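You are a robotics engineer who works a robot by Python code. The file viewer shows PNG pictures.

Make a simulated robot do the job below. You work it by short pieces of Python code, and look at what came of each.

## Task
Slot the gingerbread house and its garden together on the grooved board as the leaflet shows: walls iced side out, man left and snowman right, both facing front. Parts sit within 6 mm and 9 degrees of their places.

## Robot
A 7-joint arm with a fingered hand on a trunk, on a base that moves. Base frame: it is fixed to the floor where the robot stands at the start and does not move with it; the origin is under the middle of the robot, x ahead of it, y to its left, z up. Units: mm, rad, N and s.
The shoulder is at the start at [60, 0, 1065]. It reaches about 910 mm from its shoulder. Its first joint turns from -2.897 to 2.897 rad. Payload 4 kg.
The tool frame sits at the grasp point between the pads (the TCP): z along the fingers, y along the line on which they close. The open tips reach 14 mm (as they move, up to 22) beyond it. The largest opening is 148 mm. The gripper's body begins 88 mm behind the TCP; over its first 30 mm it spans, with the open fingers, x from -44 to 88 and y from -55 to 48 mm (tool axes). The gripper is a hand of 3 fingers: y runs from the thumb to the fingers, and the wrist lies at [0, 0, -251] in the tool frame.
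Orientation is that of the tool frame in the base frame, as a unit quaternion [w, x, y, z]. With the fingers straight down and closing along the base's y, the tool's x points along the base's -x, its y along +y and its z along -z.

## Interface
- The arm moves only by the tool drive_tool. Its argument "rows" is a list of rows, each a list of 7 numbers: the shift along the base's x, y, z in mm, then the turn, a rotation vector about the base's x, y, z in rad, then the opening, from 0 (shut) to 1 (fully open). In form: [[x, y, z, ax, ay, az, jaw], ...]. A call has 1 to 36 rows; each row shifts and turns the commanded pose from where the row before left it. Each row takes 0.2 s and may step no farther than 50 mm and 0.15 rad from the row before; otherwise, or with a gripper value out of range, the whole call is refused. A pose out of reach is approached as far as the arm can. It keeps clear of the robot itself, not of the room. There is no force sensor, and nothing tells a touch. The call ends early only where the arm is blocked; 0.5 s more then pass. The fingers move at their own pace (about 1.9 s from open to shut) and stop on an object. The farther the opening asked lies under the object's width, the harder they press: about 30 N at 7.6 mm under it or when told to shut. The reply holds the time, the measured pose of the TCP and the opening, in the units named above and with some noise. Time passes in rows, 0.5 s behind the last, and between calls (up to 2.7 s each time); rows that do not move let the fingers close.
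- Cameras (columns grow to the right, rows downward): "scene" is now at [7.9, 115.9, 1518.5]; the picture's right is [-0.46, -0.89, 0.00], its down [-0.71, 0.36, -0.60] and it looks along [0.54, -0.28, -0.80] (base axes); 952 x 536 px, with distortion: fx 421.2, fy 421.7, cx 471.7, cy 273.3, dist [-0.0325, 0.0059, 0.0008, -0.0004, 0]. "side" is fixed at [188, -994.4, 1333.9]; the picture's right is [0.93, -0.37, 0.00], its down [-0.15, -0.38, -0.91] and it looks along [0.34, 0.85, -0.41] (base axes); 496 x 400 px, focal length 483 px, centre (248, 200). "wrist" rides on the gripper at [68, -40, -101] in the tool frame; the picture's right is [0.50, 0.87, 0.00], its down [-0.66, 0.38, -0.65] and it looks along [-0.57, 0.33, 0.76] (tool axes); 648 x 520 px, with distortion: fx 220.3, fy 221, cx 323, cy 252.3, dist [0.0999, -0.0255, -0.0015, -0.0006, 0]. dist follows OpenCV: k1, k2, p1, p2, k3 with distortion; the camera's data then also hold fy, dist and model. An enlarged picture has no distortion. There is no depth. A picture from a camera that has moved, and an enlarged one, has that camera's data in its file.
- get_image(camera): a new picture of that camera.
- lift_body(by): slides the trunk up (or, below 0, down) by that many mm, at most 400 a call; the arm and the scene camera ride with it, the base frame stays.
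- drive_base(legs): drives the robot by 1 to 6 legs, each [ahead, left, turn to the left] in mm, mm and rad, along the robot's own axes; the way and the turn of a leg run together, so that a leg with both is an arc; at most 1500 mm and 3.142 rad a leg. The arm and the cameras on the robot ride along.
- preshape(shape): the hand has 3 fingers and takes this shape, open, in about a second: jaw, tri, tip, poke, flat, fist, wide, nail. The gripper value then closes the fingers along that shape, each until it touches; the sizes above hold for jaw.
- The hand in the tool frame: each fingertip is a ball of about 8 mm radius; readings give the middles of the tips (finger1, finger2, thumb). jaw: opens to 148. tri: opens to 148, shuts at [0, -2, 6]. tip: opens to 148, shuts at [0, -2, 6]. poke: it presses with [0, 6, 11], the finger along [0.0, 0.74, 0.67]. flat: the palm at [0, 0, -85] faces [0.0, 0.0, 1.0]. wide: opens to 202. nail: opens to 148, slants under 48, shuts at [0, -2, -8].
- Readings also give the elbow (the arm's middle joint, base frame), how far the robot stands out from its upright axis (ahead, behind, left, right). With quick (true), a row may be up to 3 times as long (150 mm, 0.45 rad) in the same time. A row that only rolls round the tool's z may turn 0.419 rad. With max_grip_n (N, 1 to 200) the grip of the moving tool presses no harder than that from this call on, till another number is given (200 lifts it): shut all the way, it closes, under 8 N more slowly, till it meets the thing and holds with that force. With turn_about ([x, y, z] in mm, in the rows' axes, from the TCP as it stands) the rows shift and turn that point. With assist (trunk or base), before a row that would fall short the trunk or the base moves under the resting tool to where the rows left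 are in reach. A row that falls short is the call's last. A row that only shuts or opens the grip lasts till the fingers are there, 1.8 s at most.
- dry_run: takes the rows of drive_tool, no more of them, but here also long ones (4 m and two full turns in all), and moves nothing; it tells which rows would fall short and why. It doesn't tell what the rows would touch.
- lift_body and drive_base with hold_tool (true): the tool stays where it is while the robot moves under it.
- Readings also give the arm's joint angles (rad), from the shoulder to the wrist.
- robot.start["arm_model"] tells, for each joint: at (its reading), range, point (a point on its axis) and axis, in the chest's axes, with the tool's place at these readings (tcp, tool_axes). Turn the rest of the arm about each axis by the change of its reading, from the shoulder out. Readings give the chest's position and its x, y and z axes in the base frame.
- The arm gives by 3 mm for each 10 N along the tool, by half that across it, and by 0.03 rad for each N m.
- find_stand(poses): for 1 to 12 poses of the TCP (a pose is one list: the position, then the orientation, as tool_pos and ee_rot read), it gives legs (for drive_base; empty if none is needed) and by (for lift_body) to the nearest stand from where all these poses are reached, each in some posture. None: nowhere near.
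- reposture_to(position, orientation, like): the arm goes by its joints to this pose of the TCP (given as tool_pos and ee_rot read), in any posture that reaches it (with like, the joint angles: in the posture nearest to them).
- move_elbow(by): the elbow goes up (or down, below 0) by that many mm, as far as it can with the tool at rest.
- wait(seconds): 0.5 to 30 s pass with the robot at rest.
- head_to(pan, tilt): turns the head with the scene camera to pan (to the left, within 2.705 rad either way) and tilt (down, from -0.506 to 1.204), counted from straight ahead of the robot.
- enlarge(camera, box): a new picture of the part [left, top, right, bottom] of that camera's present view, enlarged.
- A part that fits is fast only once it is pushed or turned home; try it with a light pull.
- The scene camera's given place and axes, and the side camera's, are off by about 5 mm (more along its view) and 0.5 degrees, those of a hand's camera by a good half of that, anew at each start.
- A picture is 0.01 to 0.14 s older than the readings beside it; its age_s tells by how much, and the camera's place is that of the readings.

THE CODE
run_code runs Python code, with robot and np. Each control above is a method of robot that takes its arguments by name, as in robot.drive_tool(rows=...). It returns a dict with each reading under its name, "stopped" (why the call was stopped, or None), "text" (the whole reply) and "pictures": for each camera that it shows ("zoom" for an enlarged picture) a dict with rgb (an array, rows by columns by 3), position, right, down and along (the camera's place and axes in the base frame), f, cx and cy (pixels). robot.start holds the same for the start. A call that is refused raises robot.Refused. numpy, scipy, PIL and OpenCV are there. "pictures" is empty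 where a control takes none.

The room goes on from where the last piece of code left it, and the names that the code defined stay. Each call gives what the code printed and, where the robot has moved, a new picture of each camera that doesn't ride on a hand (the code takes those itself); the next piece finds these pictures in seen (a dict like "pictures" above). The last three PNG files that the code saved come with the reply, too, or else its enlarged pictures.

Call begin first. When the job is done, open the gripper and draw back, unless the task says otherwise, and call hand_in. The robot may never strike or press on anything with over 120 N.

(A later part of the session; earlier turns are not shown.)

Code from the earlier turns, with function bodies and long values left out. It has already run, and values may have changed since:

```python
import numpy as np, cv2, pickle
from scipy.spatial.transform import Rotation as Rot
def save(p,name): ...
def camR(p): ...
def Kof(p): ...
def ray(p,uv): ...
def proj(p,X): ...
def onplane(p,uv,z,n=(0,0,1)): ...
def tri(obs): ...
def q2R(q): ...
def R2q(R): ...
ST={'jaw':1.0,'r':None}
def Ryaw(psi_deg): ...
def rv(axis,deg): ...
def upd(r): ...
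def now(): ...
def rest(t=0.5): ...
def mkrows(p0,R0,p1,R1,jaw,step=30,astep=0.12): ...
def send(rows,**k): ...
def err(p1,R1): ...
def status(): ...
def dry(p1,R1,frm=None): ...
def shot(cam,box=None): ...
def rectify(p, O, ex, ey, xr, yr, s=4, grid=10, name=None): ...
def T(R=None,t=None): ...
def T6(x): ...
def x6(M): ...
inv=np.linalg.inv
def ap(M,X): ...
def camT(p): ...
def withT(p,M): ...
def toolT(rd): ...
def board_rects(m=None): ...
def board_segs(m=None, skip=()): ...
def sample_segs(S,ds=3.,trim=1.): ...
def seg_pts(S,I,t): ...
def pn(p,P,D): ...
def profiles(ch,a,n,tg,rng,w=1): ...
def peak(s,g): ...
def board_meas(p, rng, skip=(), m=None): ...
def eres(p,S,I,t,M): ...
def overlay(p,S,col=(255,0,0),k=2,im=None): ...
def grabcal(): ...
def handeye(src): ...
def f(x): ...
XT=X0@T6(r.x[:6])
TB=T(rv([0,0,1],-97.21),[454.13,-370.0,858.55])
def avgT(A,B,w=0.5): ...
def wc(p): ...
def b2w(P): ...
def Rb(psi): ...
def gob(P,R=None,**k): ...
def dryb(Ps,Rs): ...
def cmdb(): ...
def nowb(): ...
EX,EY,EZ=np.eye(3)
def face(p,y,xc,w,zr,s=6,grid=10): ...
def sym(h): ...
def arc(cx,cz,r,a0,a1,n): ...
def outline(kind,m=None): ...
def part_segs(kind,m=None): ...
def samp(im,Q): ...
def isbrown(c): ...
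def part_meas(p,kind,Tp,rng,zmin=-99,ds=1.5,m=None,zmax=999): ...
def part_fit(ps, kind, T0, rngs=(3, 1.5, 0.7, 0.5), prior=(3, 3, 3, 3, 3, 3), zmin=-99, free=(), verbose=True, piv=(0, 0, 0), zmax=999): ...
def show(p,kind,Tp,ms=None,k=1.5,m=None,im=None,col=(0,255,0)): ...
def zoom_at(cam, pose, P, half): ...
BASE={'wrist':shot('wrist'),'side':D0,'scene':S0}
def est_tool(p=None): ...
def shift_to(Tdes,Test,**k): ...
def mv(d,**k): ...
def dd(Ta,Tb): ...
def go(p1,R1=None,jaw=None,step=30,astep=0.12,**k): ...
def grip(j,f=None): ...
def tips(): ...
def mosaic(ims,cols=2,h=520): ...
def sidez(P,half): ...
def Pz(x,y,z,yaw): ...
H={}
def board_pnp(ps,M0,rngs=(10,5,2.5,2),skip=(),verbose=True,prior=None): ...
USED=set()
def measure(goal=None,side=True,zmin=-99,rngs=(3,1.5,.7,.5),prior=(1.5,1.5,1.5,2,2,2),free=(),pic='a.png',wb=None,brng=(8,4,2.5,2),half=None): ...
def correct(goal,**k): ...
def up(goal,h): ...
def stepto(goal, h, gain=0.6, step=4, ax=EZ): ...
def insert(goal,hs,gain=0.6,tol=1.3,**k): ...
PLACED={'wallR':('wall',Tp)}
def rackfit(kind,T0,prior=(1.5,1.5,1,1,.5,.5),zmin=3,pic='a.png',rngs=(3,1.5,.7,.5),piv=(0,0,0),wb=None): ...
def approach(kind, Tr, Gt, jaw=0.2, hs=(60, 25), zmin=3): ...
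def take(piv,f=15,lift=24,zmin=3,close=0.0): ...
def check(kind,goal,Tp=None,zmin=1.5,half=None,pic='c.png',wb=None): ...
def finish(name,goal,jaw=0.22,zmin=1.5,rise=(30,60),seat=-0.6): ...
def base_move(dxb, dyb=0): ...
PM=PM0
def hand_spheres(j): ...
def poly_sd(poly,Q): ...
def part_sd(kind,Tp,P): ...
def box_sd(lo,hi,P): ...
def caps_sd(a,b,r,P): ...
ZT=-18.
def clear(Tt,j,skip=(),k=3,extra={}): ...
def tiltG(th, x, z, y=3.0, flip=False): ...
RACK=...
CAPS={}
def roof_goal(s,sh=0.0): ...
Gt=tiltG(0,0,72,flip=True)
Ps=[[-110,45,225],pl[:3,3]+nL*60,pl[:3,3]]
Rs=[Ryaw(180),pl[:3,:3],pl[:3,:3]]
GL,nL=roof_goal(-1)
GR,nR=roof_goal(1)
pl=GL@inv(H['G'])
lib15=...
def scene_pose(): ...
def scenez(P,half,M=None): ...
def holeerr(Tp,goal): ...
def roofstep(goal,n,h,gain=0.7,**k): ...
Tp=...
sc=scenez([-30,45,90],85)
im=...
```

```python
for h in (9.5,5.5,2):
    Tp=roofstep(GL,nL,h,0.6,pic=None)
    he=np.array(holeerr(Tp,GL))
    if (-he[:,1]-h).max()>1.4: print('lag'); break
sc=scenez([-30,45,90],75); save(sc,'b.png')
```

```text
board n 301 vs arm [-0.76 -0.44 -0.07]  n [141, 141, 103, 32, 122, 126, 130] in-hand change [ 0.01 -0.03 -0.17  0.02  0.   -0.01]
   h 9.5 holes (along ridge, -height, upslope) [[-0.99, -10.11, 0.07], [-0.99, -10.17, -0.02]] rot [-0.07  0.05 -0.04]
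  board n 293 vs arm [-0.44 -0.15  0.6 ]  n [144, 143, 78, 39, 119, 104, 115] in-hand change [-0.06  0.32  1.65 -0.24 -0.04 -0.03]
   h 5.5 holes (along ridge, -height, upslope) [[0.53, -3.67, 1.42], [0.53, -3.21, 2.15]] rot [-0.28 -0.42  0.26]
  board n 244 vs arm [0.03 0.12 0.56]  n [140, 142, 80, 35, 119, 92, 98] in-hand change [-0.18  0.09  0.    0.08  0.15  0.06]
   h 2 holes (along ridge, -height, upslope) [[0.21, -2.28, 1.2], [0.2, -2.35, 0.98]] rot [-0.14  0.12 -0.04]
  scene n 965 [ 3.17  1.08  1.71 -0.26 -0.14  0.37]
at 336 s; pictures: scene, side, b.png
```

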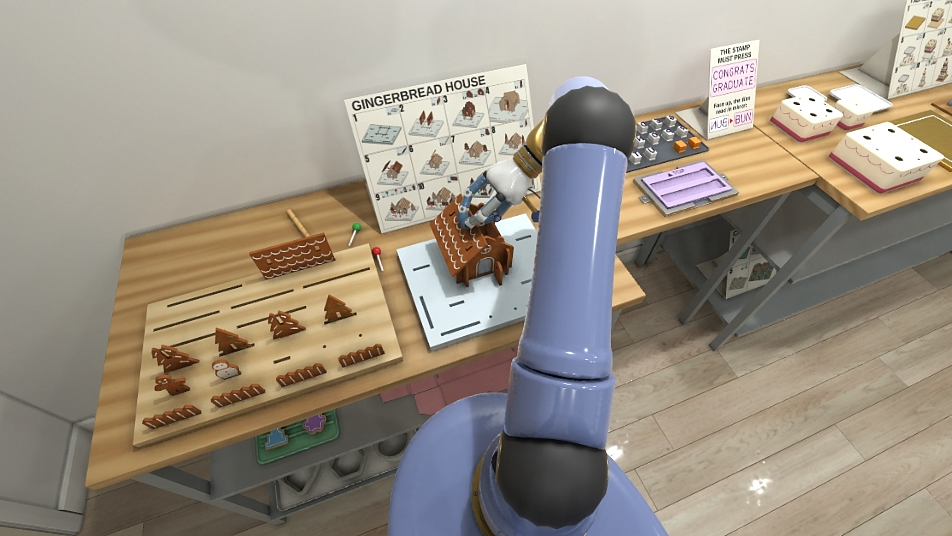

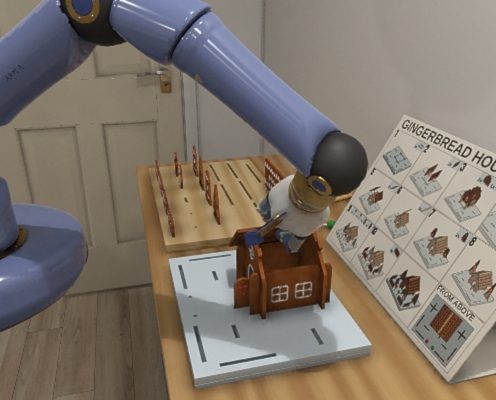

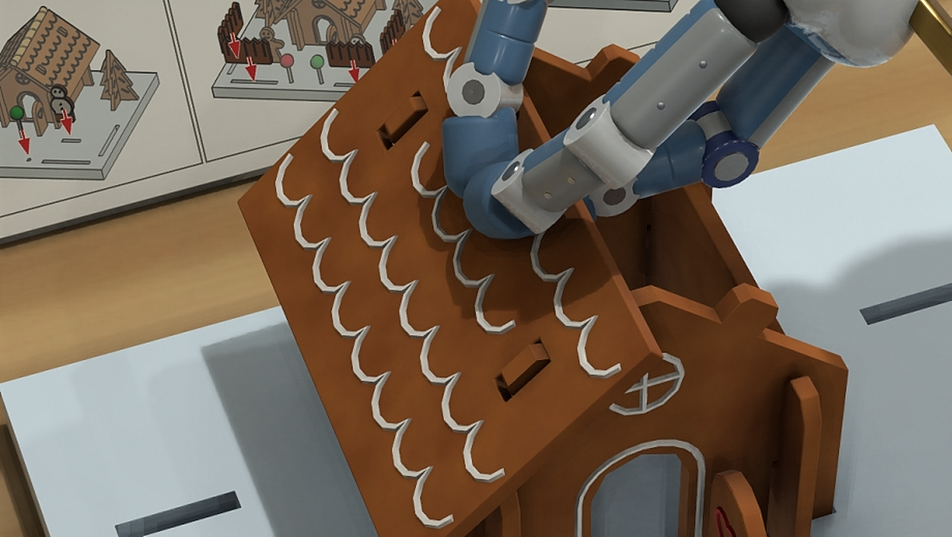

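```python
mv(-nL*1.8-GL[:3,2]*0.8); rest()
Tp=measure(None,pic=None); print(holeerr(Tp,GL))
grip(0.2); rest(); tips()
Tp=measure(None,pic=None); print(holeerr(Tp,GL))
ax=H['Tt'][:3,2]; print([clear(T(None,-ax*d)@H['Tt'],0.2,k=1,extra={'r':('roof',Tp)}) for d in(0,10,20,30,45)])
save(scenez([-30,45,90],75),'b.png')
```

```text
board n 147 vs arm [-0.3  -0.06 -0.07]  n [101, 100, 67, 3, 104, 76, 99] in-hand change [ 0.24 -0.17 -1.77  0.38 -0.09 -0.05]
[[-0.37, -1.18, -2.25], [-0.37, -1.46, -2.07]]
w 30.6 [[18.8, 10.7, 5.5], [-20.5, 13.0, 5.9], [0.7, -23.9, 5.1]]
  board n 146 vs arm [ 1.55 -1.44 -0.29]  n [104, 96, 60, 5, 107, 68, 97] in-hand change [-0.04  0.81  1.9  -0.28 -0.1   0.07]
[[0.6, -0.02, 0.93], [0.6, 0.25, 0.88]]
[[(4.8, 'r', 'f2tip')], [(4.9, 'r', 'f2tip')], [(5.1, 'r', 'f2tip')], [(9.3, 'r', 'f2tip')], [(21.3, 'r', 'f2tip')]]
  scene n 962 [ 3.19  1.08  1.71 -0.26 -0.13  0.37]
at 339 s; pictures: scene, side, b.png
```

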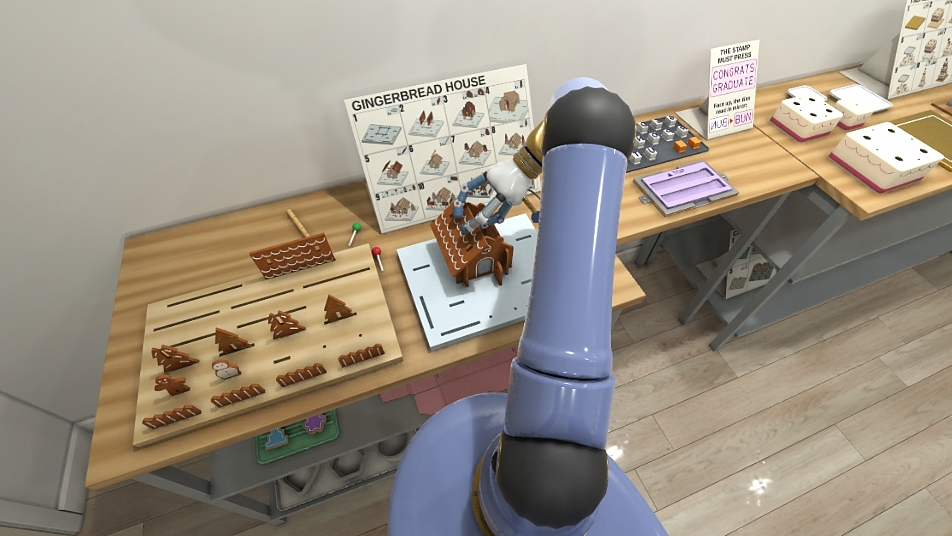

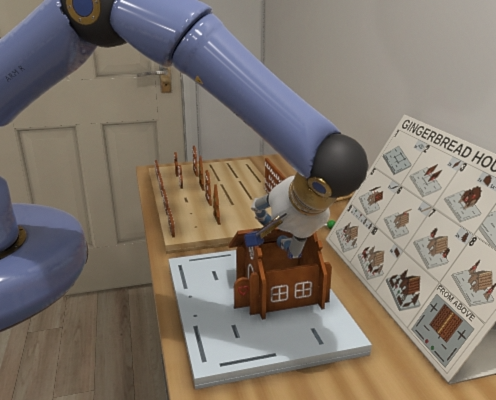

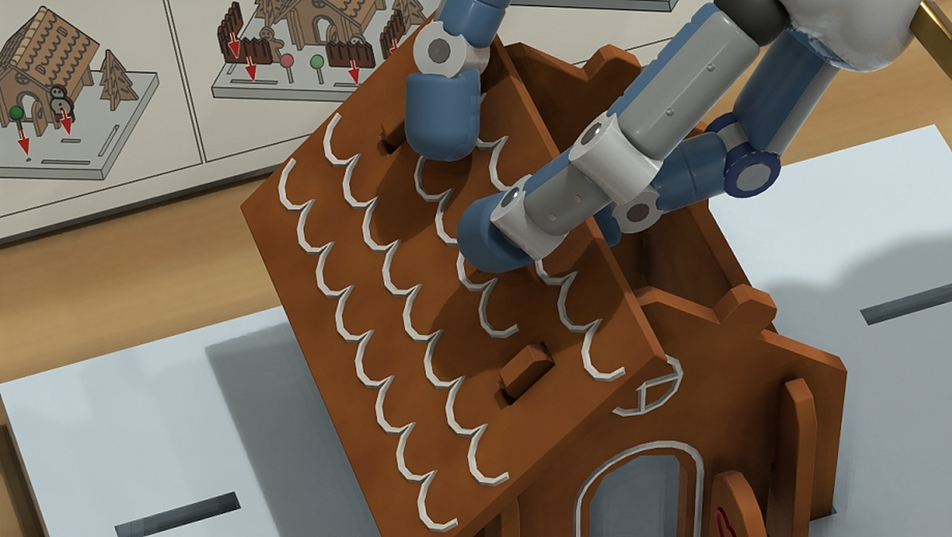

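```python
mv(-ax*45,step=6); mv([0,0,60]); gob([-60,20,230],Ryaw(150)); gob([-250,40,220],Ryaw(150)); rest(); status()
ps=[scenez([-30,45,90],85),sidez([-20,45,90],85)]
Tp,m,ms=part_fit(ps,'roof',GL); print(holeerr(Tp,GL)); PLACED['roofL']=('roof',Tp)
save(mosaic([show(p,'roof',Tp,a) for p,a in zip(ps,ms)]),'a.png')
```

```text
pos [528.0, -127.7, 1079.7] q [0.004, 0.32, 0.947, -0.002] w 30.5 tips [[18.8, 10.7, 5.5], [-20.5, 13.0, 5.9], [0.7, -23.9, 5.1]] 
  J [-0.286, 0.482, -0.161, 1.471, 0.072, 1.19, -0.803] elbow [212.4, -162.3, 1413.4] chest [-29.0, -210.3, 1133.1] base [-24.3, -213.8, -0.002] t 346.7
  scene n 682 [ 4.09  1.15  1.82 -0.25 -0.2   0.41]
roof n [0, 209] med 0.02 pose [-68.55  45.12  64.95 -37.5   37.46 -84.16] d [-0.12 -0.58 -1.61  0.01 -0.05  0.04] sd [0.24 0.19 0.84 0.07 0.12 0.04] {}
[[-0.17, -0.63, -1.65], [-0.17, -0.55, -1.56]]
at 347 s; pictures: scene, side, a.png
```

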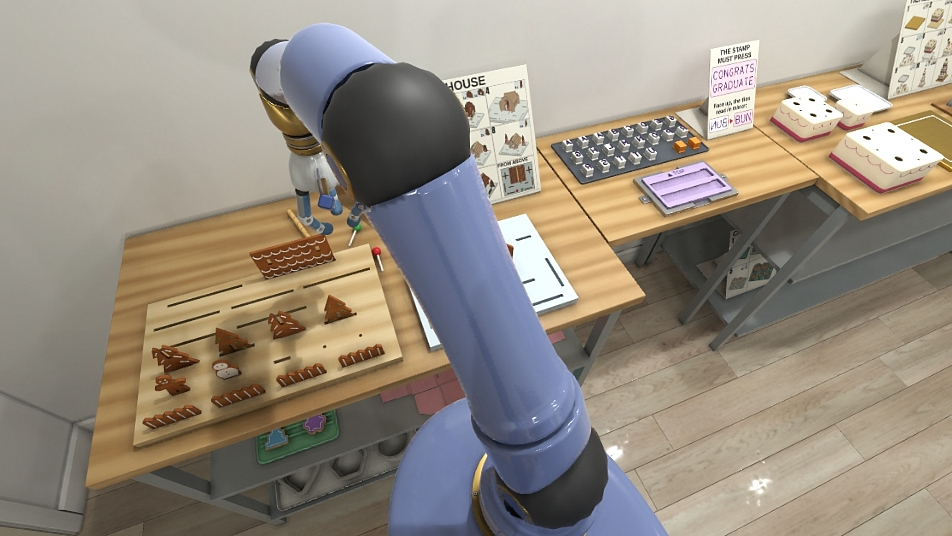

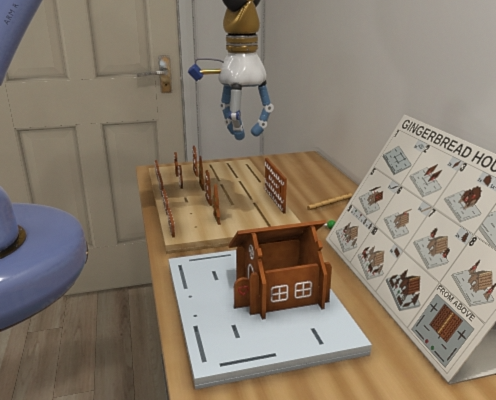

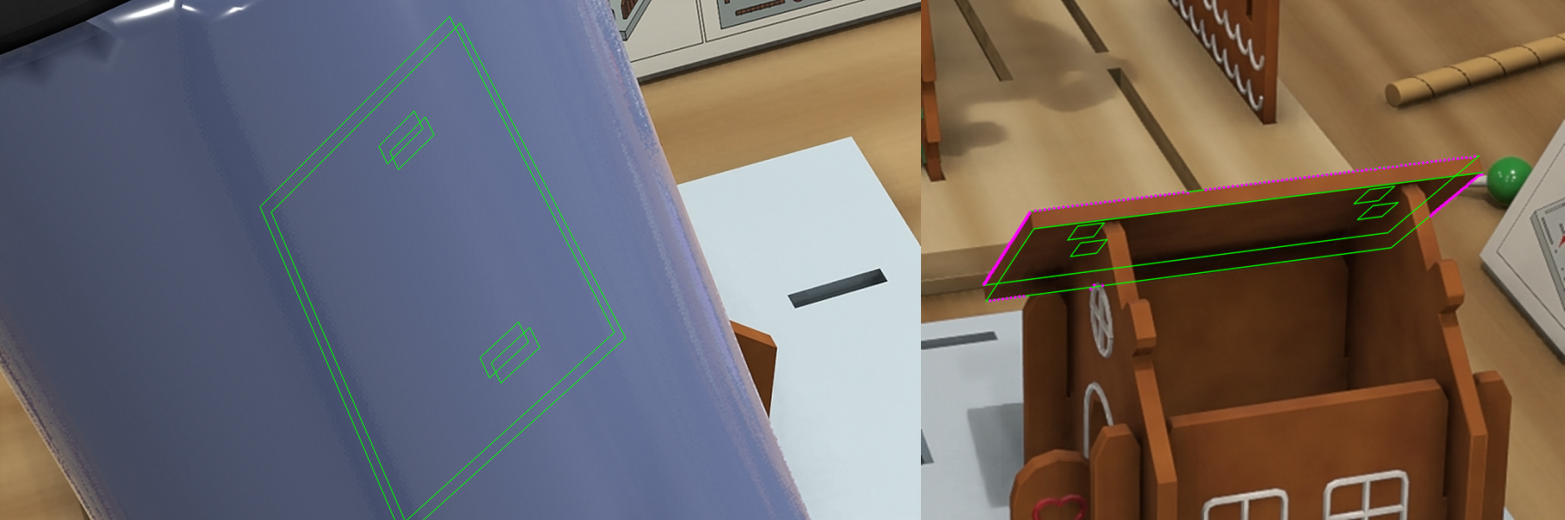

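```python
gob([-150,20,240],Ryaw(200)); base_move(-350)
Gt=tiltG(-55,-65.3,57,flip=True); des=RACK['roof1'][1]@Gt; pl=GR@Gt
print('pick',[clear(up(des,h),0.2,skip=['roof1'],k=1) for h in(0,30,60)]); print('place',[clear(T(None,nR*h)@pl,0.05,k=2) for h in(0,5,12,25,50)],clear(pl,0.17))
def slerp(Ra,Rb,t): return Rot.from_rotvec(Rot.from_matrix(Rb@Ra.T).as_rotvec()*t).as_matrix()@Ra
print(np.degrees(np.linalg.norm(Rot.from_matrix(pl[:3,:3]@des[:3,:3].T).as_rotvec())),pl[:3,3],pl[:3,2])
Ps=[des[:3,3]+[0,-20,130],des[:3,3],des[:3,3]+[0,-20,130],[-200,20,215],pl[:3,3]+nR*90,pl[:3,3]]; Rs=[des[:3,:3]]*3+[slerp(des[:3,:3],pl[:3,:3],.5),pl[:3,:3],pl[:3,:3]]
print(dryb(Ps,Rs)); status()
```

```text
base [-24.3, -213.8, -0.002] -> [16.9, 132.9, -0.009] tool moved [-340.73    2.66   -1.7 ] None
pick [[(32.5, 'rack', 'f2tip')], [(62.5, 'rack', 'f2tip')], [(92.5, 'rack', 'f2tip')]]
place [[(2.8, 'gF', 'f1tip'), (10.4, 'roofL', 'f1tip')], [(4.3, 'gF', 'thtip'), (11.5, 'roofL', 'thmid')], [(4.3, 'gF', 'thtip'), (10.9, 'roofL', 'thmid')], [(6.8, 'gF', 'thtip'), (10.5, 'roofL', 'thmid')], [(19.4, 'roofL', 'thmid'), (24.7, 'gF', 'thtip')]] [(4.3, 'gF', 'thtip'), (12.6, 'roofL', 'thmid'), (23.8, 'wallR', 'f2tip')]
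99.52248781407008 [ 24.06 -25.21 108.26] [ 0.43  0.82 -0.38]
would fall short: row 10, 11 (row 10: joint 5, 7 at its end (1 is at the shoulder); short by 137.0 mm and 0.419 rad; another posture of the arm reaches the last pose; with assist the robot looks for a place from which the rows are in reach)
fingertips at the last pose, as now bent (base frame): [[443.0, -389.0, 983.0], [417.0, -411.0, 962.0], [433.0, -376.0, 947.0]]
pos [538.8, 114.0, 1095.8] q [0.003, -0.107, 0.994, -0.003] w 30.5 tips [[18.8, 10.7, 5.5], [-20.5, 13.0, 5.9], [0.7, -23.9, 5.1]] 
  J [-0.003, 0.34, -0.035, 1.627, 0.009, 1.168, -1.829] elbow [223.2, 130.2, 1437.4] chest [18.4, 132.5, 1132.3] base [16.9, 132.9, -0.009] t 352.4
at 352 s; pictures: scene, side
```

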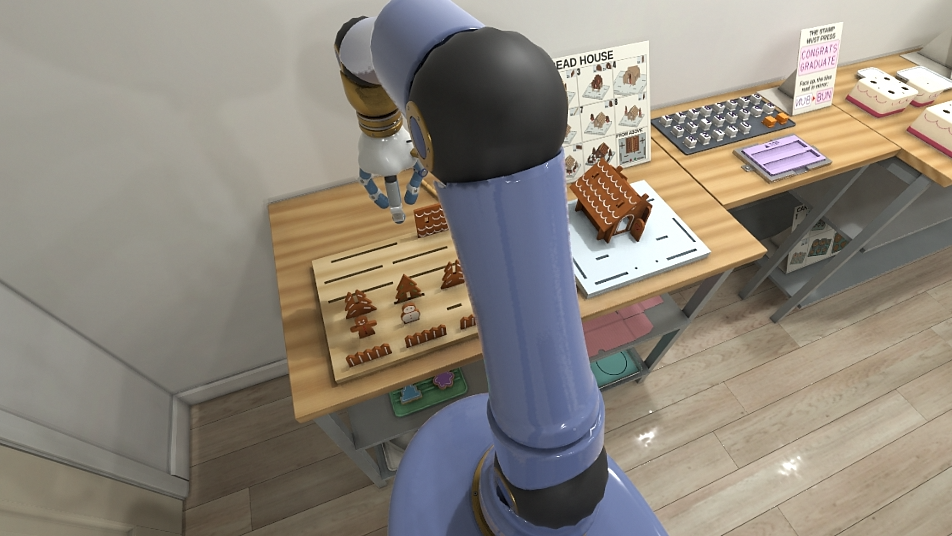

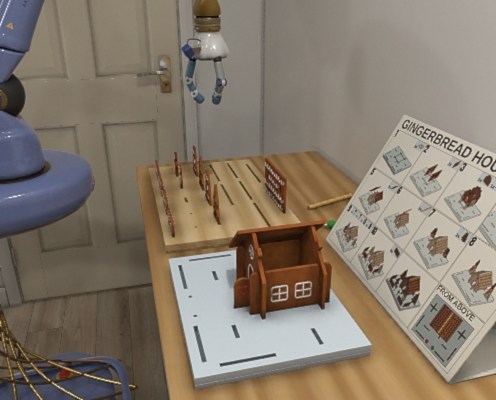

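```python
lib16=r'''
AM=robot.start['arm_model']; AX=np.array(AM['axis'],float); AX/=np.linalg.norm(AX,axis=1)[:,None]; PT=np.array(AM['point'],float); Q0=np.array(AM['at']); QR=np.array(AM['range'])
T00=T(np.array(AM['tool_axes'],float).T,AM['tcp'])
def chestT(dx=0,dy=0,dz=0):
    r=ST['r']; return T(None,[dx,dy,dz])@inv(TB)@T(np.array(r['chest axes'],float).T,r['chest position'])
def fk(q,C):
    M=C.copy(); A=[];P=[]
    for i in range(7):
        A.append(M[:3,:3]@AX[i]); P.append(ap(M,PT[i])); R=Rot.from_rotvec(AX[i]*(q[i]-Q0[i])).as_matrix(); M=M@T(R,PT[i]-R@PT[i])
    M=M@T00; A=np.array(A);P=np.array(P)
    return M,np.vstack([np.cross(A,M[:3,3]-P).T/300,A.T]),P
def ik(Tg,q,C,it=30,null=0.0):
    q=np.array(q,float)
    for k in range(it):
        M,J,P=fk(q,C); e=dd(Tg,M); e=np.r_[e[:3]/300,np.radians(e[3:])]
        if np.linalg.norm(e)<2e-4 and k>0: break
        Jp=J.T@inv(J@J.T+1e-4*np.eye(6)); dq=Jp@e
        if null and k==0:
            u=(q-QR.mean(1))/(np.ptp(QR,axis=1)/2); dq-=null*(np.eye(7)-Jp@J)@(u**5)
        dq*=min(1,0.4/(abs(dq).max()+1e-9)); q=np.clip(q+dq,QR[:,0],QR[:,1])
    M,J,P=fk(q,C); e=dd(Tg,M); return q,np.linalg.norm(e[:3])+np.linalg.norm(e[3:])*3,P
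def margin(q): return float(np.minimum(q-QR[:,0],QR[:,1]-q).min())
def follow(q,Ts,C,null=0.1):
    mm=9; T0=fk(q,C)[0]; out=[]
    for T1 in Ts:
        d=dd(T1,T0); n=int(max(1,np.linalg.norm(d[:3])/25,np.linalg.norm(d[3:])/6))
        for t in np.arange(1,n+1)/n:
            Tg=T(slerp(T0[:3,:3],T1[:3,:3],t),T0[:3,3]+(T1[:3,3]-T0[:3,3])*t); q,e,P=ik(Tg,q,C,8,null); mm=min(mm,margin(q))
            if e>2: return -1,out
        out.append(q); T0=T1
    return mm,out
def slerp(Ra,Rb,t): return Rot.from_rotvec(Rot.from_matrix(Rb@Ra.T).as_rotvec()*t).as_matrix()@Ra
def iks(Tg,C,n=60,seed=0):
    rng=np.random.default_rng(seed); S=[]
    for i in range(n):
        q=rng.uniform(QR[:,0],QR[:,1]); q[0]*=0.4; q[1]=rng.uniform(0,1.2); q[2]*=0.5
        q,e,P=ik(Tg,q,C,40)
        if e<1 and P[3][2]>330 and all(abs(q-s).max()>0.45 for s in S): S.append(q)
    return S
'''
open('lib16.py','w').write(lib16); exec(lib16)
C=chestT(); print(dd(fk(ST['r']['joint angles'],C)[0],nowb()))
Ts=[T(R,P) for P,R in zip(Ps,Rs)]
for q in iks(Ts[1],C):
    mm,out=follow(q,Ts[2:],C); print(q,'%.2f'%mm,out[-1] if out else '',len(out))
print('place sols'); 
for q in iks(Ts[-1],C): print(q)
```

```text
[ 0.11  0.05  0.04 -0.01  0.09 -0.11]
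[-0.11  1.22  0.22  0.97 -1.08  1.54 -2.42] -1.00 [ 0.26  0.37 -0.01  2.28 -2.    0.92 -2.5 ] 2
[-0.07  1.23  0.32  0.97  1.97 -1.58  0.74] 0.24 [ 1.17  0.78 -0.01  1.97 -0.73 -0.86  0.92] 4
[-0.41  1.25 -0.46  0.97 -0.49  1.33 -2.63] -1.00 [-0.45  0.5  -0.82  2.28 -2.01  0.62 -2.3 ] 2
[-0.37  1.24 -0.37  0.97  2.57 -1.35  0.55] 0.24 [ 0.75  0.86 -0.52  1.97 -0.7  -1.08  1.22] 4
place sols
[ 1.08  0.78 -0.12  1.97 -0.73 -0.91  0.99]
[-1.11 -1.3  -1.99  1.97 -0.   -0.41 -0.63]
[ 0.64  0.92 -0.67  1.97 -0.67 -1.15  1.32]
[1.95 1.15 1.01 1.97 2.86 0.43 2.93]
[-1.3  -1.02 -2.3   1.97  2.65  0.49 -3.  ]
[ 1.69  0.91  0.64  1.97 -0.63 -0.59  0.43]
[-1.21 -1.13 -2.16  1.97  2.81  0.44  3.  ]
[ 1.61  0.87  0.53  1.97  2.47  0.64 -2.6 ]
[-1.37 -0.96 -2.39  1.97 -0.57 -0.54  0.29]
[ 0.58  0.96 -0.75  1.97  2.49  1.19 -1.77]
at 352 s; pictures: none, as the robot has not moved
```

```python
P0=np.array([-440,50,280.]); q,e,_=ik(T(des[:3,:3],P0),[-0.07,1.0,0.1,1.2,2.0,-1.58,0.74],C); print(q,e)
def repost(P,R,q):
    Pw=ap(TB,P); Rw=TB[:3,:3]@R
    try:
        r=upd(robot.reposture_to(position=[float(v) for v in Pw],orientation=R2q(Rw),like=[float(v) for v in q])); ST['cmd']=(Pw,Rw); status(); print(err(Pw,Rw)); return True
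    except robot.Refused as e: print('refused',e); return False
gob([-470,0,290],Ryaw(200))
if repost(P0,des[:3,:3],q): print(dryb(Ps,Rs))
```

```text
[-0.11  0.6   0.24  1.44  2.18 -1.66  0.64] 0.019051256312742022
pos [558.4, 60.8, 1137.8] q [-0.346, -0.588, 0.664, -0.306] w 30.5 tips [[18.8, 10.7, 5.5], [-19.6, 10.5, 6.4], [0.7, -23.9, 5.1]] 
  J [-0.115, 0.597, 0.225, 1.443, 2.182, -1.656, 0.639] elbow [294.4, 163.4, 1392.1] chest [18.3, 132.6, 1132.5] base [16.9, 133.0, -0.009] t 357.9
(array([ 0.56, -0.55,  0.75]), array([ 0.02, -0.03, -0.25]))
every row is in reach
fingertips at the last pose, as now bent (base frame): [[442.0, -391.0, 983.0], [417.0, -412.0, 962.0], [432.0, -378.0, 948.0]]
at 358 s; pictures: scene, side
```

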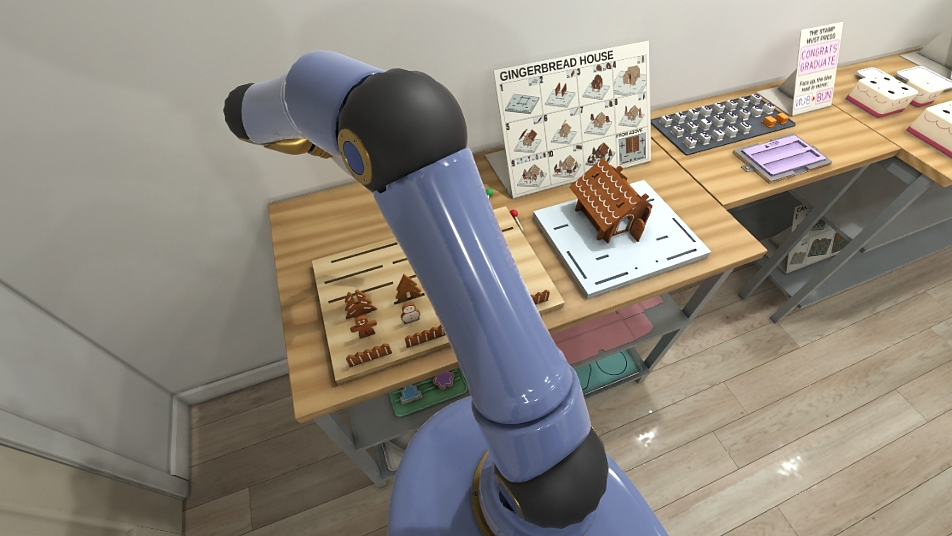

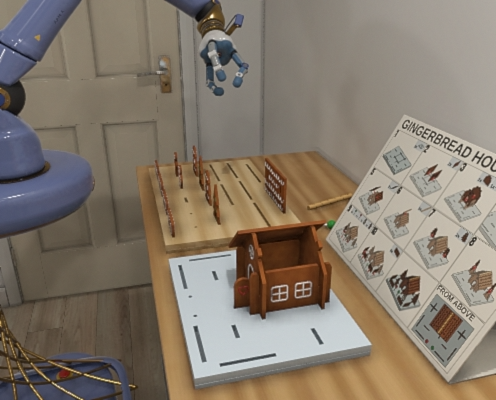

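```python
pb=withT(BASE['wrist'],des@XT); print(proj(pb,ap(RACK['roof1'][1],[[-75,0,-11],[-75,0,86],[75,0,86],[75,0,-11]])).round())
RB=([150,130,480,440],[240,130,400,290],[170,240,400,420])
gob(des[:3,3]+[0,-20,130],des[:3,:3],jaw=0.2)
approach('roof',RACK['roof1'][1],Gt,hs=(80,55)); status()
```

```text
[[284. 263.]
 [336. 239.]
 [405.  16.]
 [333. 127.]]
  rackfit n [151, 153, 64] part [ 1.09  0.77 -0.24 -0.03 -0.09  0.11]
  above [-1.85  1.15 57.41 -0.   -0.01  0.23]
  rackfit n [89, 89, 55] part [ 0.9   1.14 -0.05 -0.04 -0.01 -0.07]
  at [-1.05 -1.04  1.16 -0.14  0.01 -0.43]
  rackfit n [87, 88, 56] part [ 0.97  0.69  0.06 -0.03  0.11 -0.02]
  at [-0.58 -0.06  0.08  0.28 -0.11  0.15]
pos [656.4, 47.5, 918.6] q [-0.345, -0.586, 0.665, -0.308] w 30.5 tips [[18.8, 10.7, 5.5], [-19.6, 10.5, 6.4], [0.7, -23.9, 5.1]] 
  J [-0.127, 1.218, 0.176, 0.97, 2.087, -1.517, 0.721] elbow [404.0, 177.0, 1215.9] chest [18.5, 132.6, 1132.5] base [16.9, 133.0, -0.009] t 365.5
at 365 s; pictures: scene, side, a.png
```

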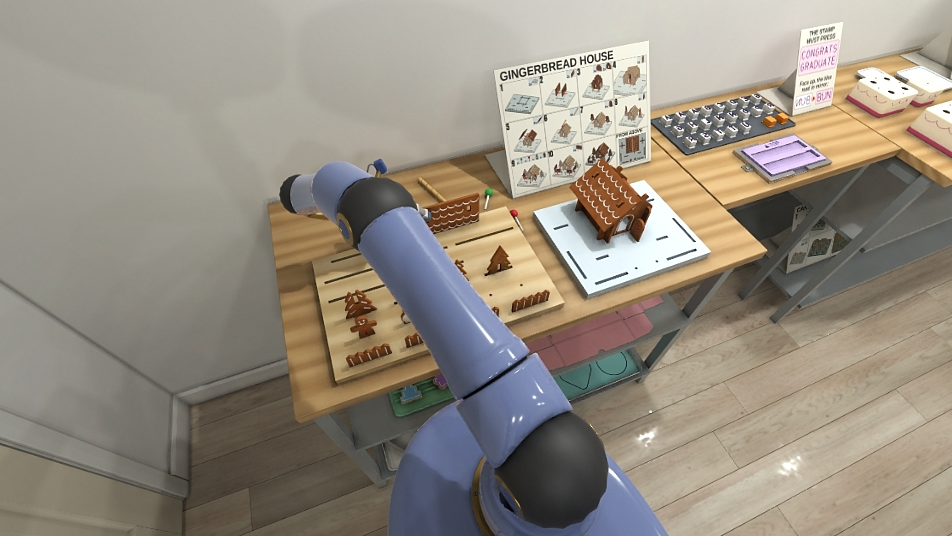

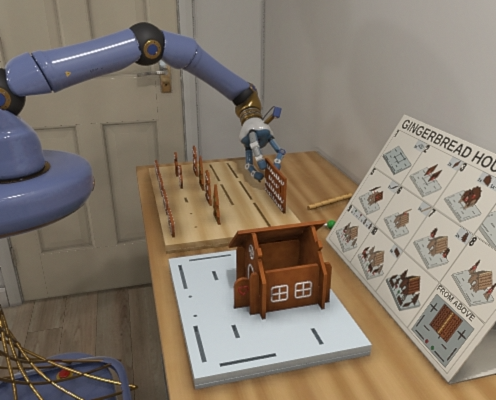

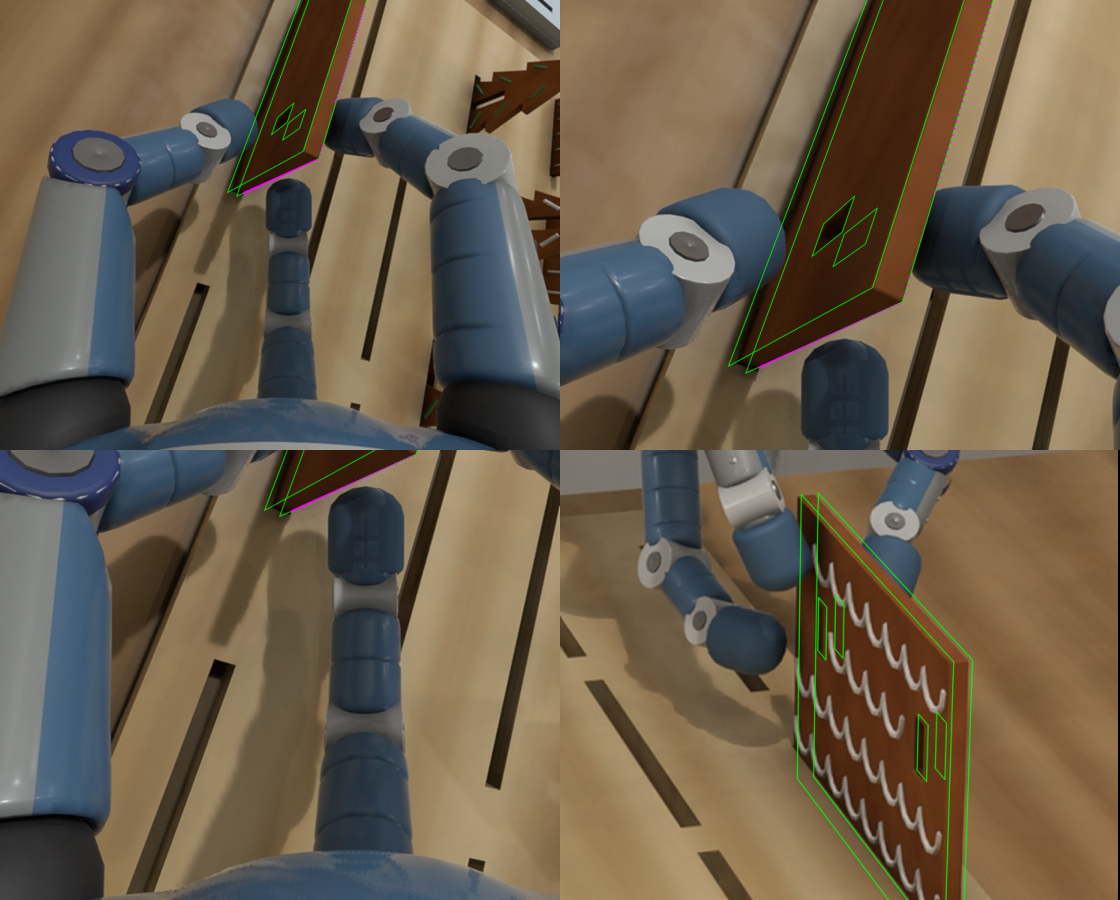

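```python
RB=([200,0,500,280],[240,130,400,290],[280,0,460,160])
H['piv']=(-65,0,57)
grip(0.12,30); grip(0,30); rest(); tips()
rackfit('roof',None,pic=None,prior=(1,1,1,1,1,1),piv=H['piv']); print('G vs plan',x6(H['G']@Gt))
mv([0,0,7],step=2); rest(); tips()
rackfit('roof',None,prior=(1,1,1,2,2,2),piv=H['piv']); print('G vs plan',x6(H['G']@Gt),dd(H['Tp'],RACK['roof1'][1]))
rest(3); rackfit('roof',None,prior=(1,1,1,2,2,2),piv=H['piv']); print('G vs plan',x6(H['G']@Gt))
```

```text
w 16.0 [[5.0, 4.9, 1.0], [-4.5, 4.8, 1.7], [0.1, -10.8, 2.5]]
  rackfit n [164, 62, 114] part [-0.52  0.3   0.06 -0.33 -0.05  0.13]
G vs plan [ 0.14 -0.6   0.07 -0.4  -0.17 -0.5 ]
w 15.6 [[5.0, 4.9, 1.0], [-4.5, 4.8, 1.7], [0.1, -10.8, 2.5]]
  rackfit n [166, 63, 115] part [-1.42 -0.66 -1.55 -0.63  1.4  -0.01]
G vs plan [ 0.33 -0.62  0.03 -0.76 -1.58 -1.01] [-0.18  0.59  5.11 -1.01  1.43  0.05]
  rackfit n [167, 64, 116] part [-0.05  0.03  0.02  0.02  0.03 -0.01]
G vs plan [ 0.37 -0.65 -0.01 -0.76 -1.61 -0.99]
at 373 s; pictures: scene, side, a.png
```

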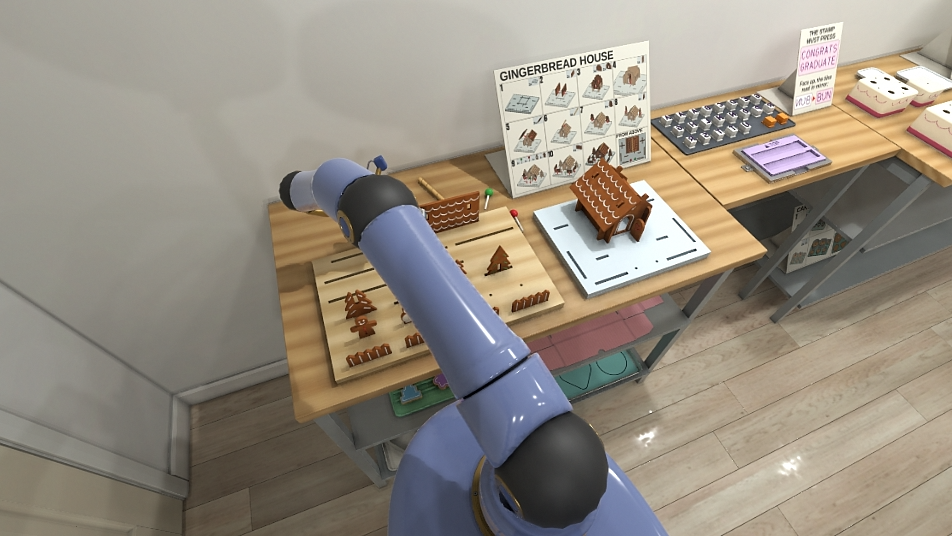

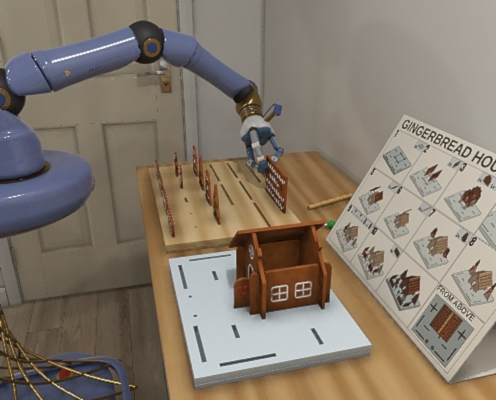

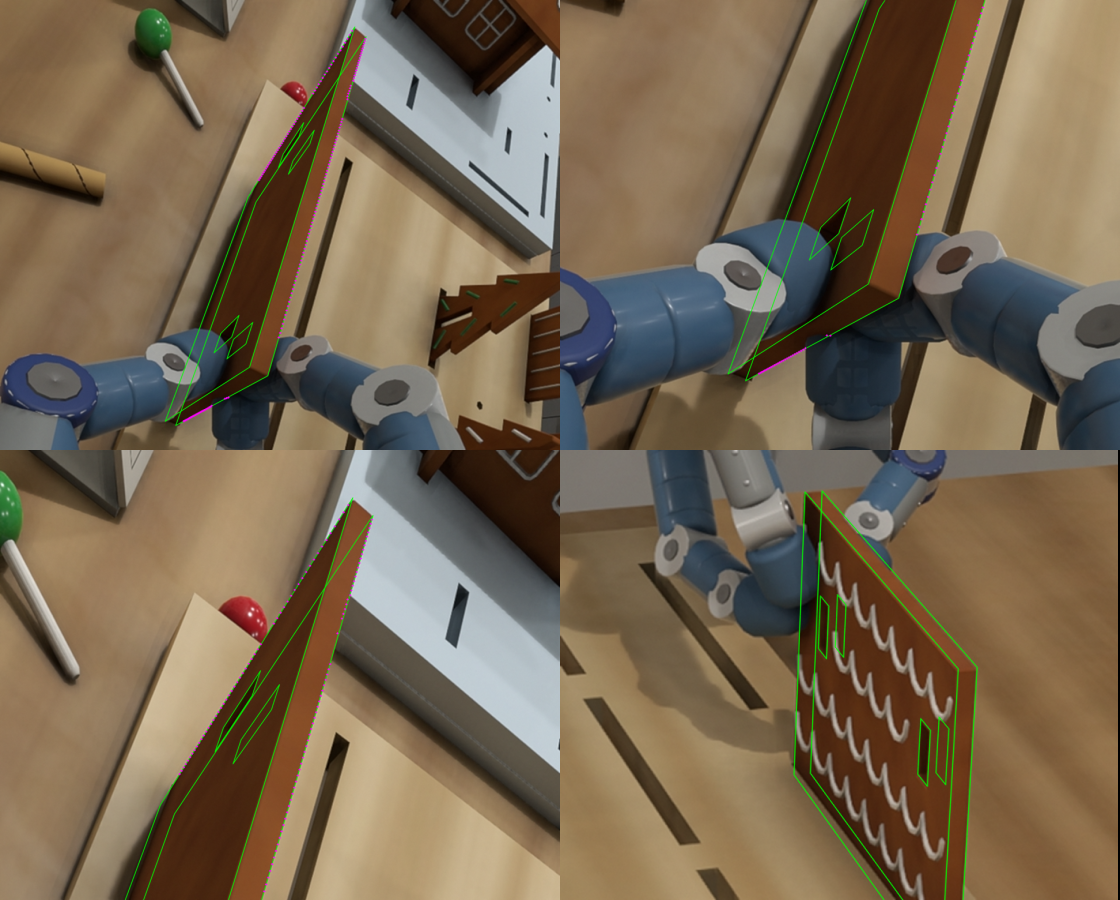

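```python
lib17=r'''
def world_sd(P,skip=(),extra={}):
    D={}
    for n,(kind,Tp) in {**RACK,**PLACED,**extra}.items():
        if n not in skip and kind in PM: D[n]=part_sd(kind,Tp,P)
    for n,c in CAPS.items():
        if n not in skip: D[n]=np.min([caps_sd(*x,P) for x in c],0)
    D['board']=box_sd([-160,-130,-18],[160,130,0],P); D['rack']=box_sd([-685,-130,-18],[-215,170,0],P); D['table']=box_sd([-775,-165,-50],[260,440,ZT],P)
    D['leaflet']=box_sd([-180,0,0],[260,3,300],ap(inv(T(rv(EX,-26),[0,214,ZT])),P)); D['wall']=440-P[:,1]
    return {n:d for n,d in D.items() if n not in skip}
def held_spheres():
    if 'spheres' in H: return H['spheres']
    S=part_segs(H['kind'])[0]; I,t=sample_segs(S,6,0); P,_=seg_pts(S,I,t); return np.c_[ap(H['G'],P),np.zeros(len(P))]
def pathclear(Ps,Rs,held=True,j=None,skip=(),T0=None):
    S,tag=hand_spheres(ST['jaw'] if j is None else j)
    if held: hs=held_spheres(); S=np.vstack([S,hs]); tag=tag+['HELD']*len(hs)
    T0=cmdb() if T0 is None else T0; out=[]
    for P1,R1 in zip(Ps,Rs):
        d=dd(T(R1,P1),T0); n=int(max(2,np.linalg.norm(d[:3])/12,np.linalg.norm(d[3:])/5)); best=(1e9,)
        for t in np.arange(1,n+1)/n:
            Tt=T(slerp(T0[:3,:3],R1,t),T0[:3,3]+(np.array(P1)-T0[:3,3])*t)
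            for nm,dist in world_sd(ap(Tt,S[:,:3]),skip).items():
                dist=dist-S[:,3]; i=dist.argmin()
                if dist[i]<best[0]: best=(float(round(dist[i],1)),nm,tag[i],float(round(t,2)))
        out.append(best); T0=T(R1,P1)
    return out
def travel(Ps,Rs,held=True,minc=8,step=25,astep=0.1,skip=(),jaw=None):
    pc=pathclear(Ps,Rs,held,jaw,skip); t=dryb(Ps,Rs); print('  path',pc,t.split('\n')[0])
    if min(c[0] for c in pc)<minc or not t.startswith('every'): raise RuntimeError('path not taken')
    for P,R in zip(Ps,Rs): gob(P,R,step=step,astep=astep,jaw=jaw)
    rest()
'''
open('lib17.py','w').write(lib17); exec(lib17)
mv([0,0,12],step=3); mv([0,0,20],step=6); rest(); del RACK['roof1']
rackfit('roof',None,prior=(1,1,1,2,2,2),piv=H['piv'],zmin=-99,pic=None); print('G vs plan',x6(H['G']@Gt))
pl=GR@inv(H['G'])
travel([des[:3,3]+[0,-20,130],[-200,20,225],[-10,-20,235],pl[:3,3]+nR*80],[des[:3,:3],slerp(des[:3,:3],pl[:3,:3],.5),pl[:3,:3],pl[:3,:3]],step=15,astep=0.06); status()
WB=([200,0,500,280],[240,130,400,290],[280,0,460,160],[20,0,330,250],[100,150,450,420],[0,120,260,400])
Tp=measure(T(None,nR*80)@GR,rngs=(6,3,1.5,.7,.5),prior=(2,2,2,4,4,4),brng=(12,6,3,2)); print('G vs plan',x6(H['G']@Gt))
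```

```text
rackfit n [215, 105, 126] part [-2.25  1.77 -2.23  1.04  2.24  0.65]
G vs plan [ 0.81 -0.5   0.01  0.38 -3.84 -0.53]
  path [(32.3, 'rack', 'HELD', 0.14), (84.5, 'gB', 'HELD', 1.0), (51.8, 'roofL', 'HELD', 0.75), (40.7, 'roofL', 'thprox', 0.78)] every row is in reach
pos [420.6, -444.0, 1026.8] q [0.381, 0.808, 0.144, 0.426] w 15.5 tips [[3.8, 4.3, 1.0], [-4.5, 4.8, 1.7], [0.1, -10.8, 2.5]] 
  J [1.094, 0.759, -0.209, 1.766, -0.988, -0.895, 1.309] elbow [188.0, -100.9, 1354.7] chest [18.4, 132.3, 1132.5] base [16.9, 133.0, -0.009] t 387.7
  board n 539 vs arm [-0.15 -0.49  0.39]  n [232, 154, 125, 71, 137, 114, 204] in-hand change [-14.49   2.11 -13.83   1.02  13.02   0.77]
  part-goal [  7.58 -13.67 -10.25  -9.58   1.32  -9.29]
G vs plan [  1.63  -0.57   0.66   1.53 -16.88  -0.14]
at 388 s; pictures: scene, side, a.png
```

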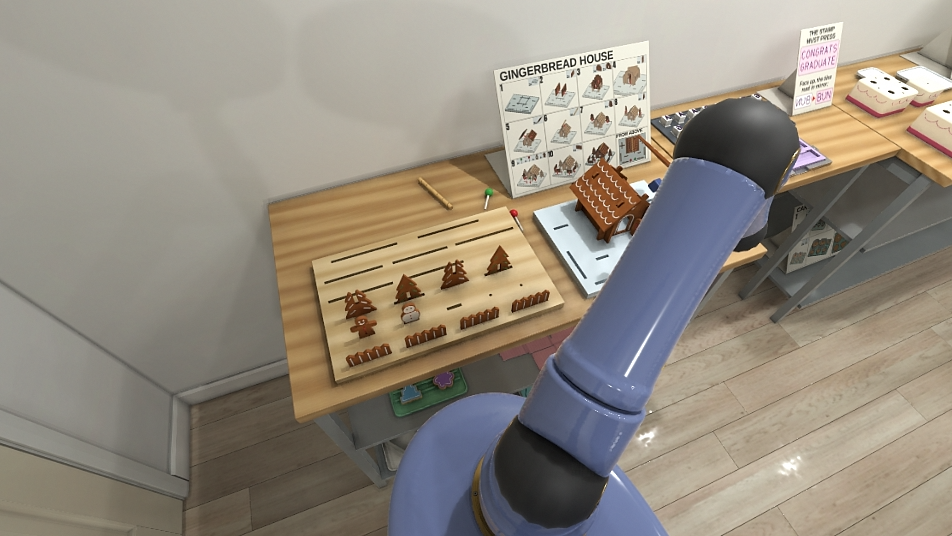

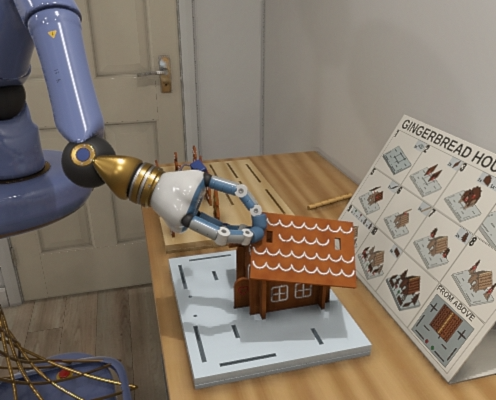

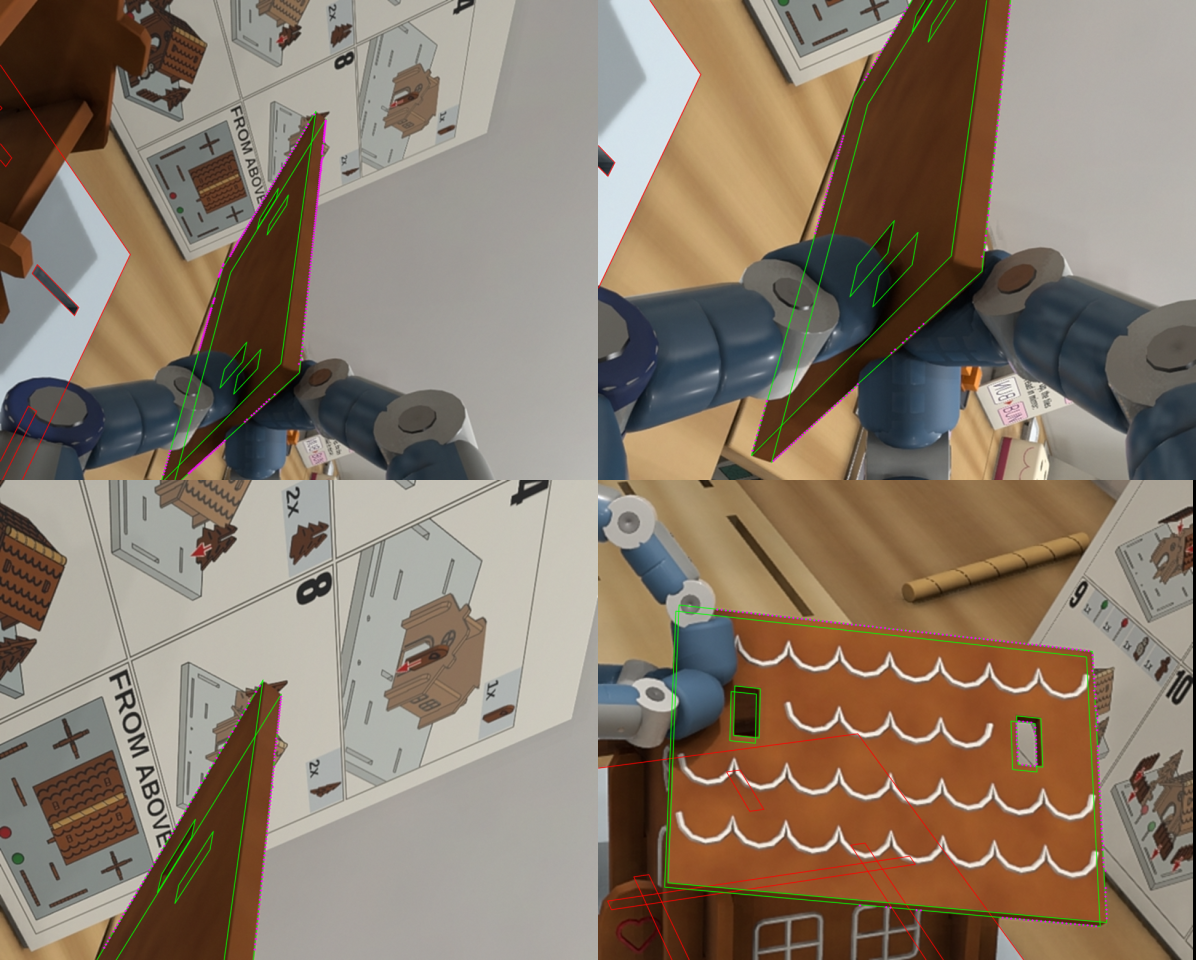

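```python
Tp=measure(None,pic=None,rngs=(6,3,1.5,.7,.5),prior=(2,2,2,4,4,4)); print('G vs plan',x6(H['G']@Gt))
rest(2); Tp=measure(None,pic=None,rngs=(6,3,1.5,.7,.5),prior=(2,2,2,4,4,4)); print('G vs plan',x6(H['G']@Gt)); tips()
print('tips mid in part',ap(inv(H['G']),np.array(ST['r']['fingertips'])))
pl=GR@inv(H['G'])
for h in(0,3,6,12,18,25,40): print(h,clear(T(None,nR*h)@pl,0.04,k=3))
print(clear(pl,0.15))
print(dryb([pl[:3,3]+nR*60,pl[:3,3]],[pl[:3,:3]]*2))
```

```text
board n 539 vs arm [-0.17 -0.49  0.38]  n [233, 156, 126, 71, 135, 114, 203] in-hand change [-0.02  0.   -0.01  0.01 -0.    0.  ]
G vs plan [  1.61  -0.57   0.64   1.53 -16.88  -0.13]
  board n 539 vs arm [-0.11 -0.48  0.42]  n [234, 156, 125, 68, 133, 117, 206] in-hand change [-0.02  0.   -0.   -0.    0.01 -0.  ]
G vs plan [  1.61  -0.57   0.63   1.53 -16.88  -0.13]
w 15.5 [[3.8, 4.3, 1.0], [-4.5, 4.8, 1.7], [0.1, -10.8, 2.5]]
tips mid in part [[-69.3   -7.88  62.46]
 [-71.23  -8.41  54.35]
 [-68.65   7.17  58.32]]
0 [(4.4, 'gF', 'thtip'), (10.9, 'roofL', 'f1tip'), (23.3, 'wallR', 'f2tip')]
3 [(4.4, 'gF', 'thtip'), (13.7, 'roofL', 'f1tip'), (25.3, 'wallR', 'f2tip')]
6 [(4.4, 'gF', 'thtip'), (16.7, 'roofL', 'f1tip'), (26.1, 'wallR', 'thtip')]
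12 [(4.4, 'gF', 'thtip'), (16.4, 'roofL', 'thtip'), (28.0, 'wallR', 'thtip')]
18 [(4.8, 'gF', 'thtip'), (16.4, 'roofL', 'thtip'), (30.4, 'wallR', 'thtip')]
25 [(7.7, 'gF', 'thtip'), (17.6, 'roofL', 'thmid'), (33.7, 'wallR', 'thtip')]
40 [(18.6, 'gF', 'thtip'), (22.3, 'roofL', 'thmid'), (41.8, 'wallR', 'thtip')]
[(4.2, 'gF', 'thtip'), (13.1, 'roofL', 'f1tip'), (22.0, 'wallR', 'f2tip')]
every row is in reach
fingertips at the last pose, as now bent (base frame): [[427.0, -393.0, 973.0], [424.0, -399.0, 967.0], [429.0, -386.0, 958.0]]
at 390 s; pictures: scene, side, 1265_zoom.png, 1266_zoom.png, 1267_zoom.png
```

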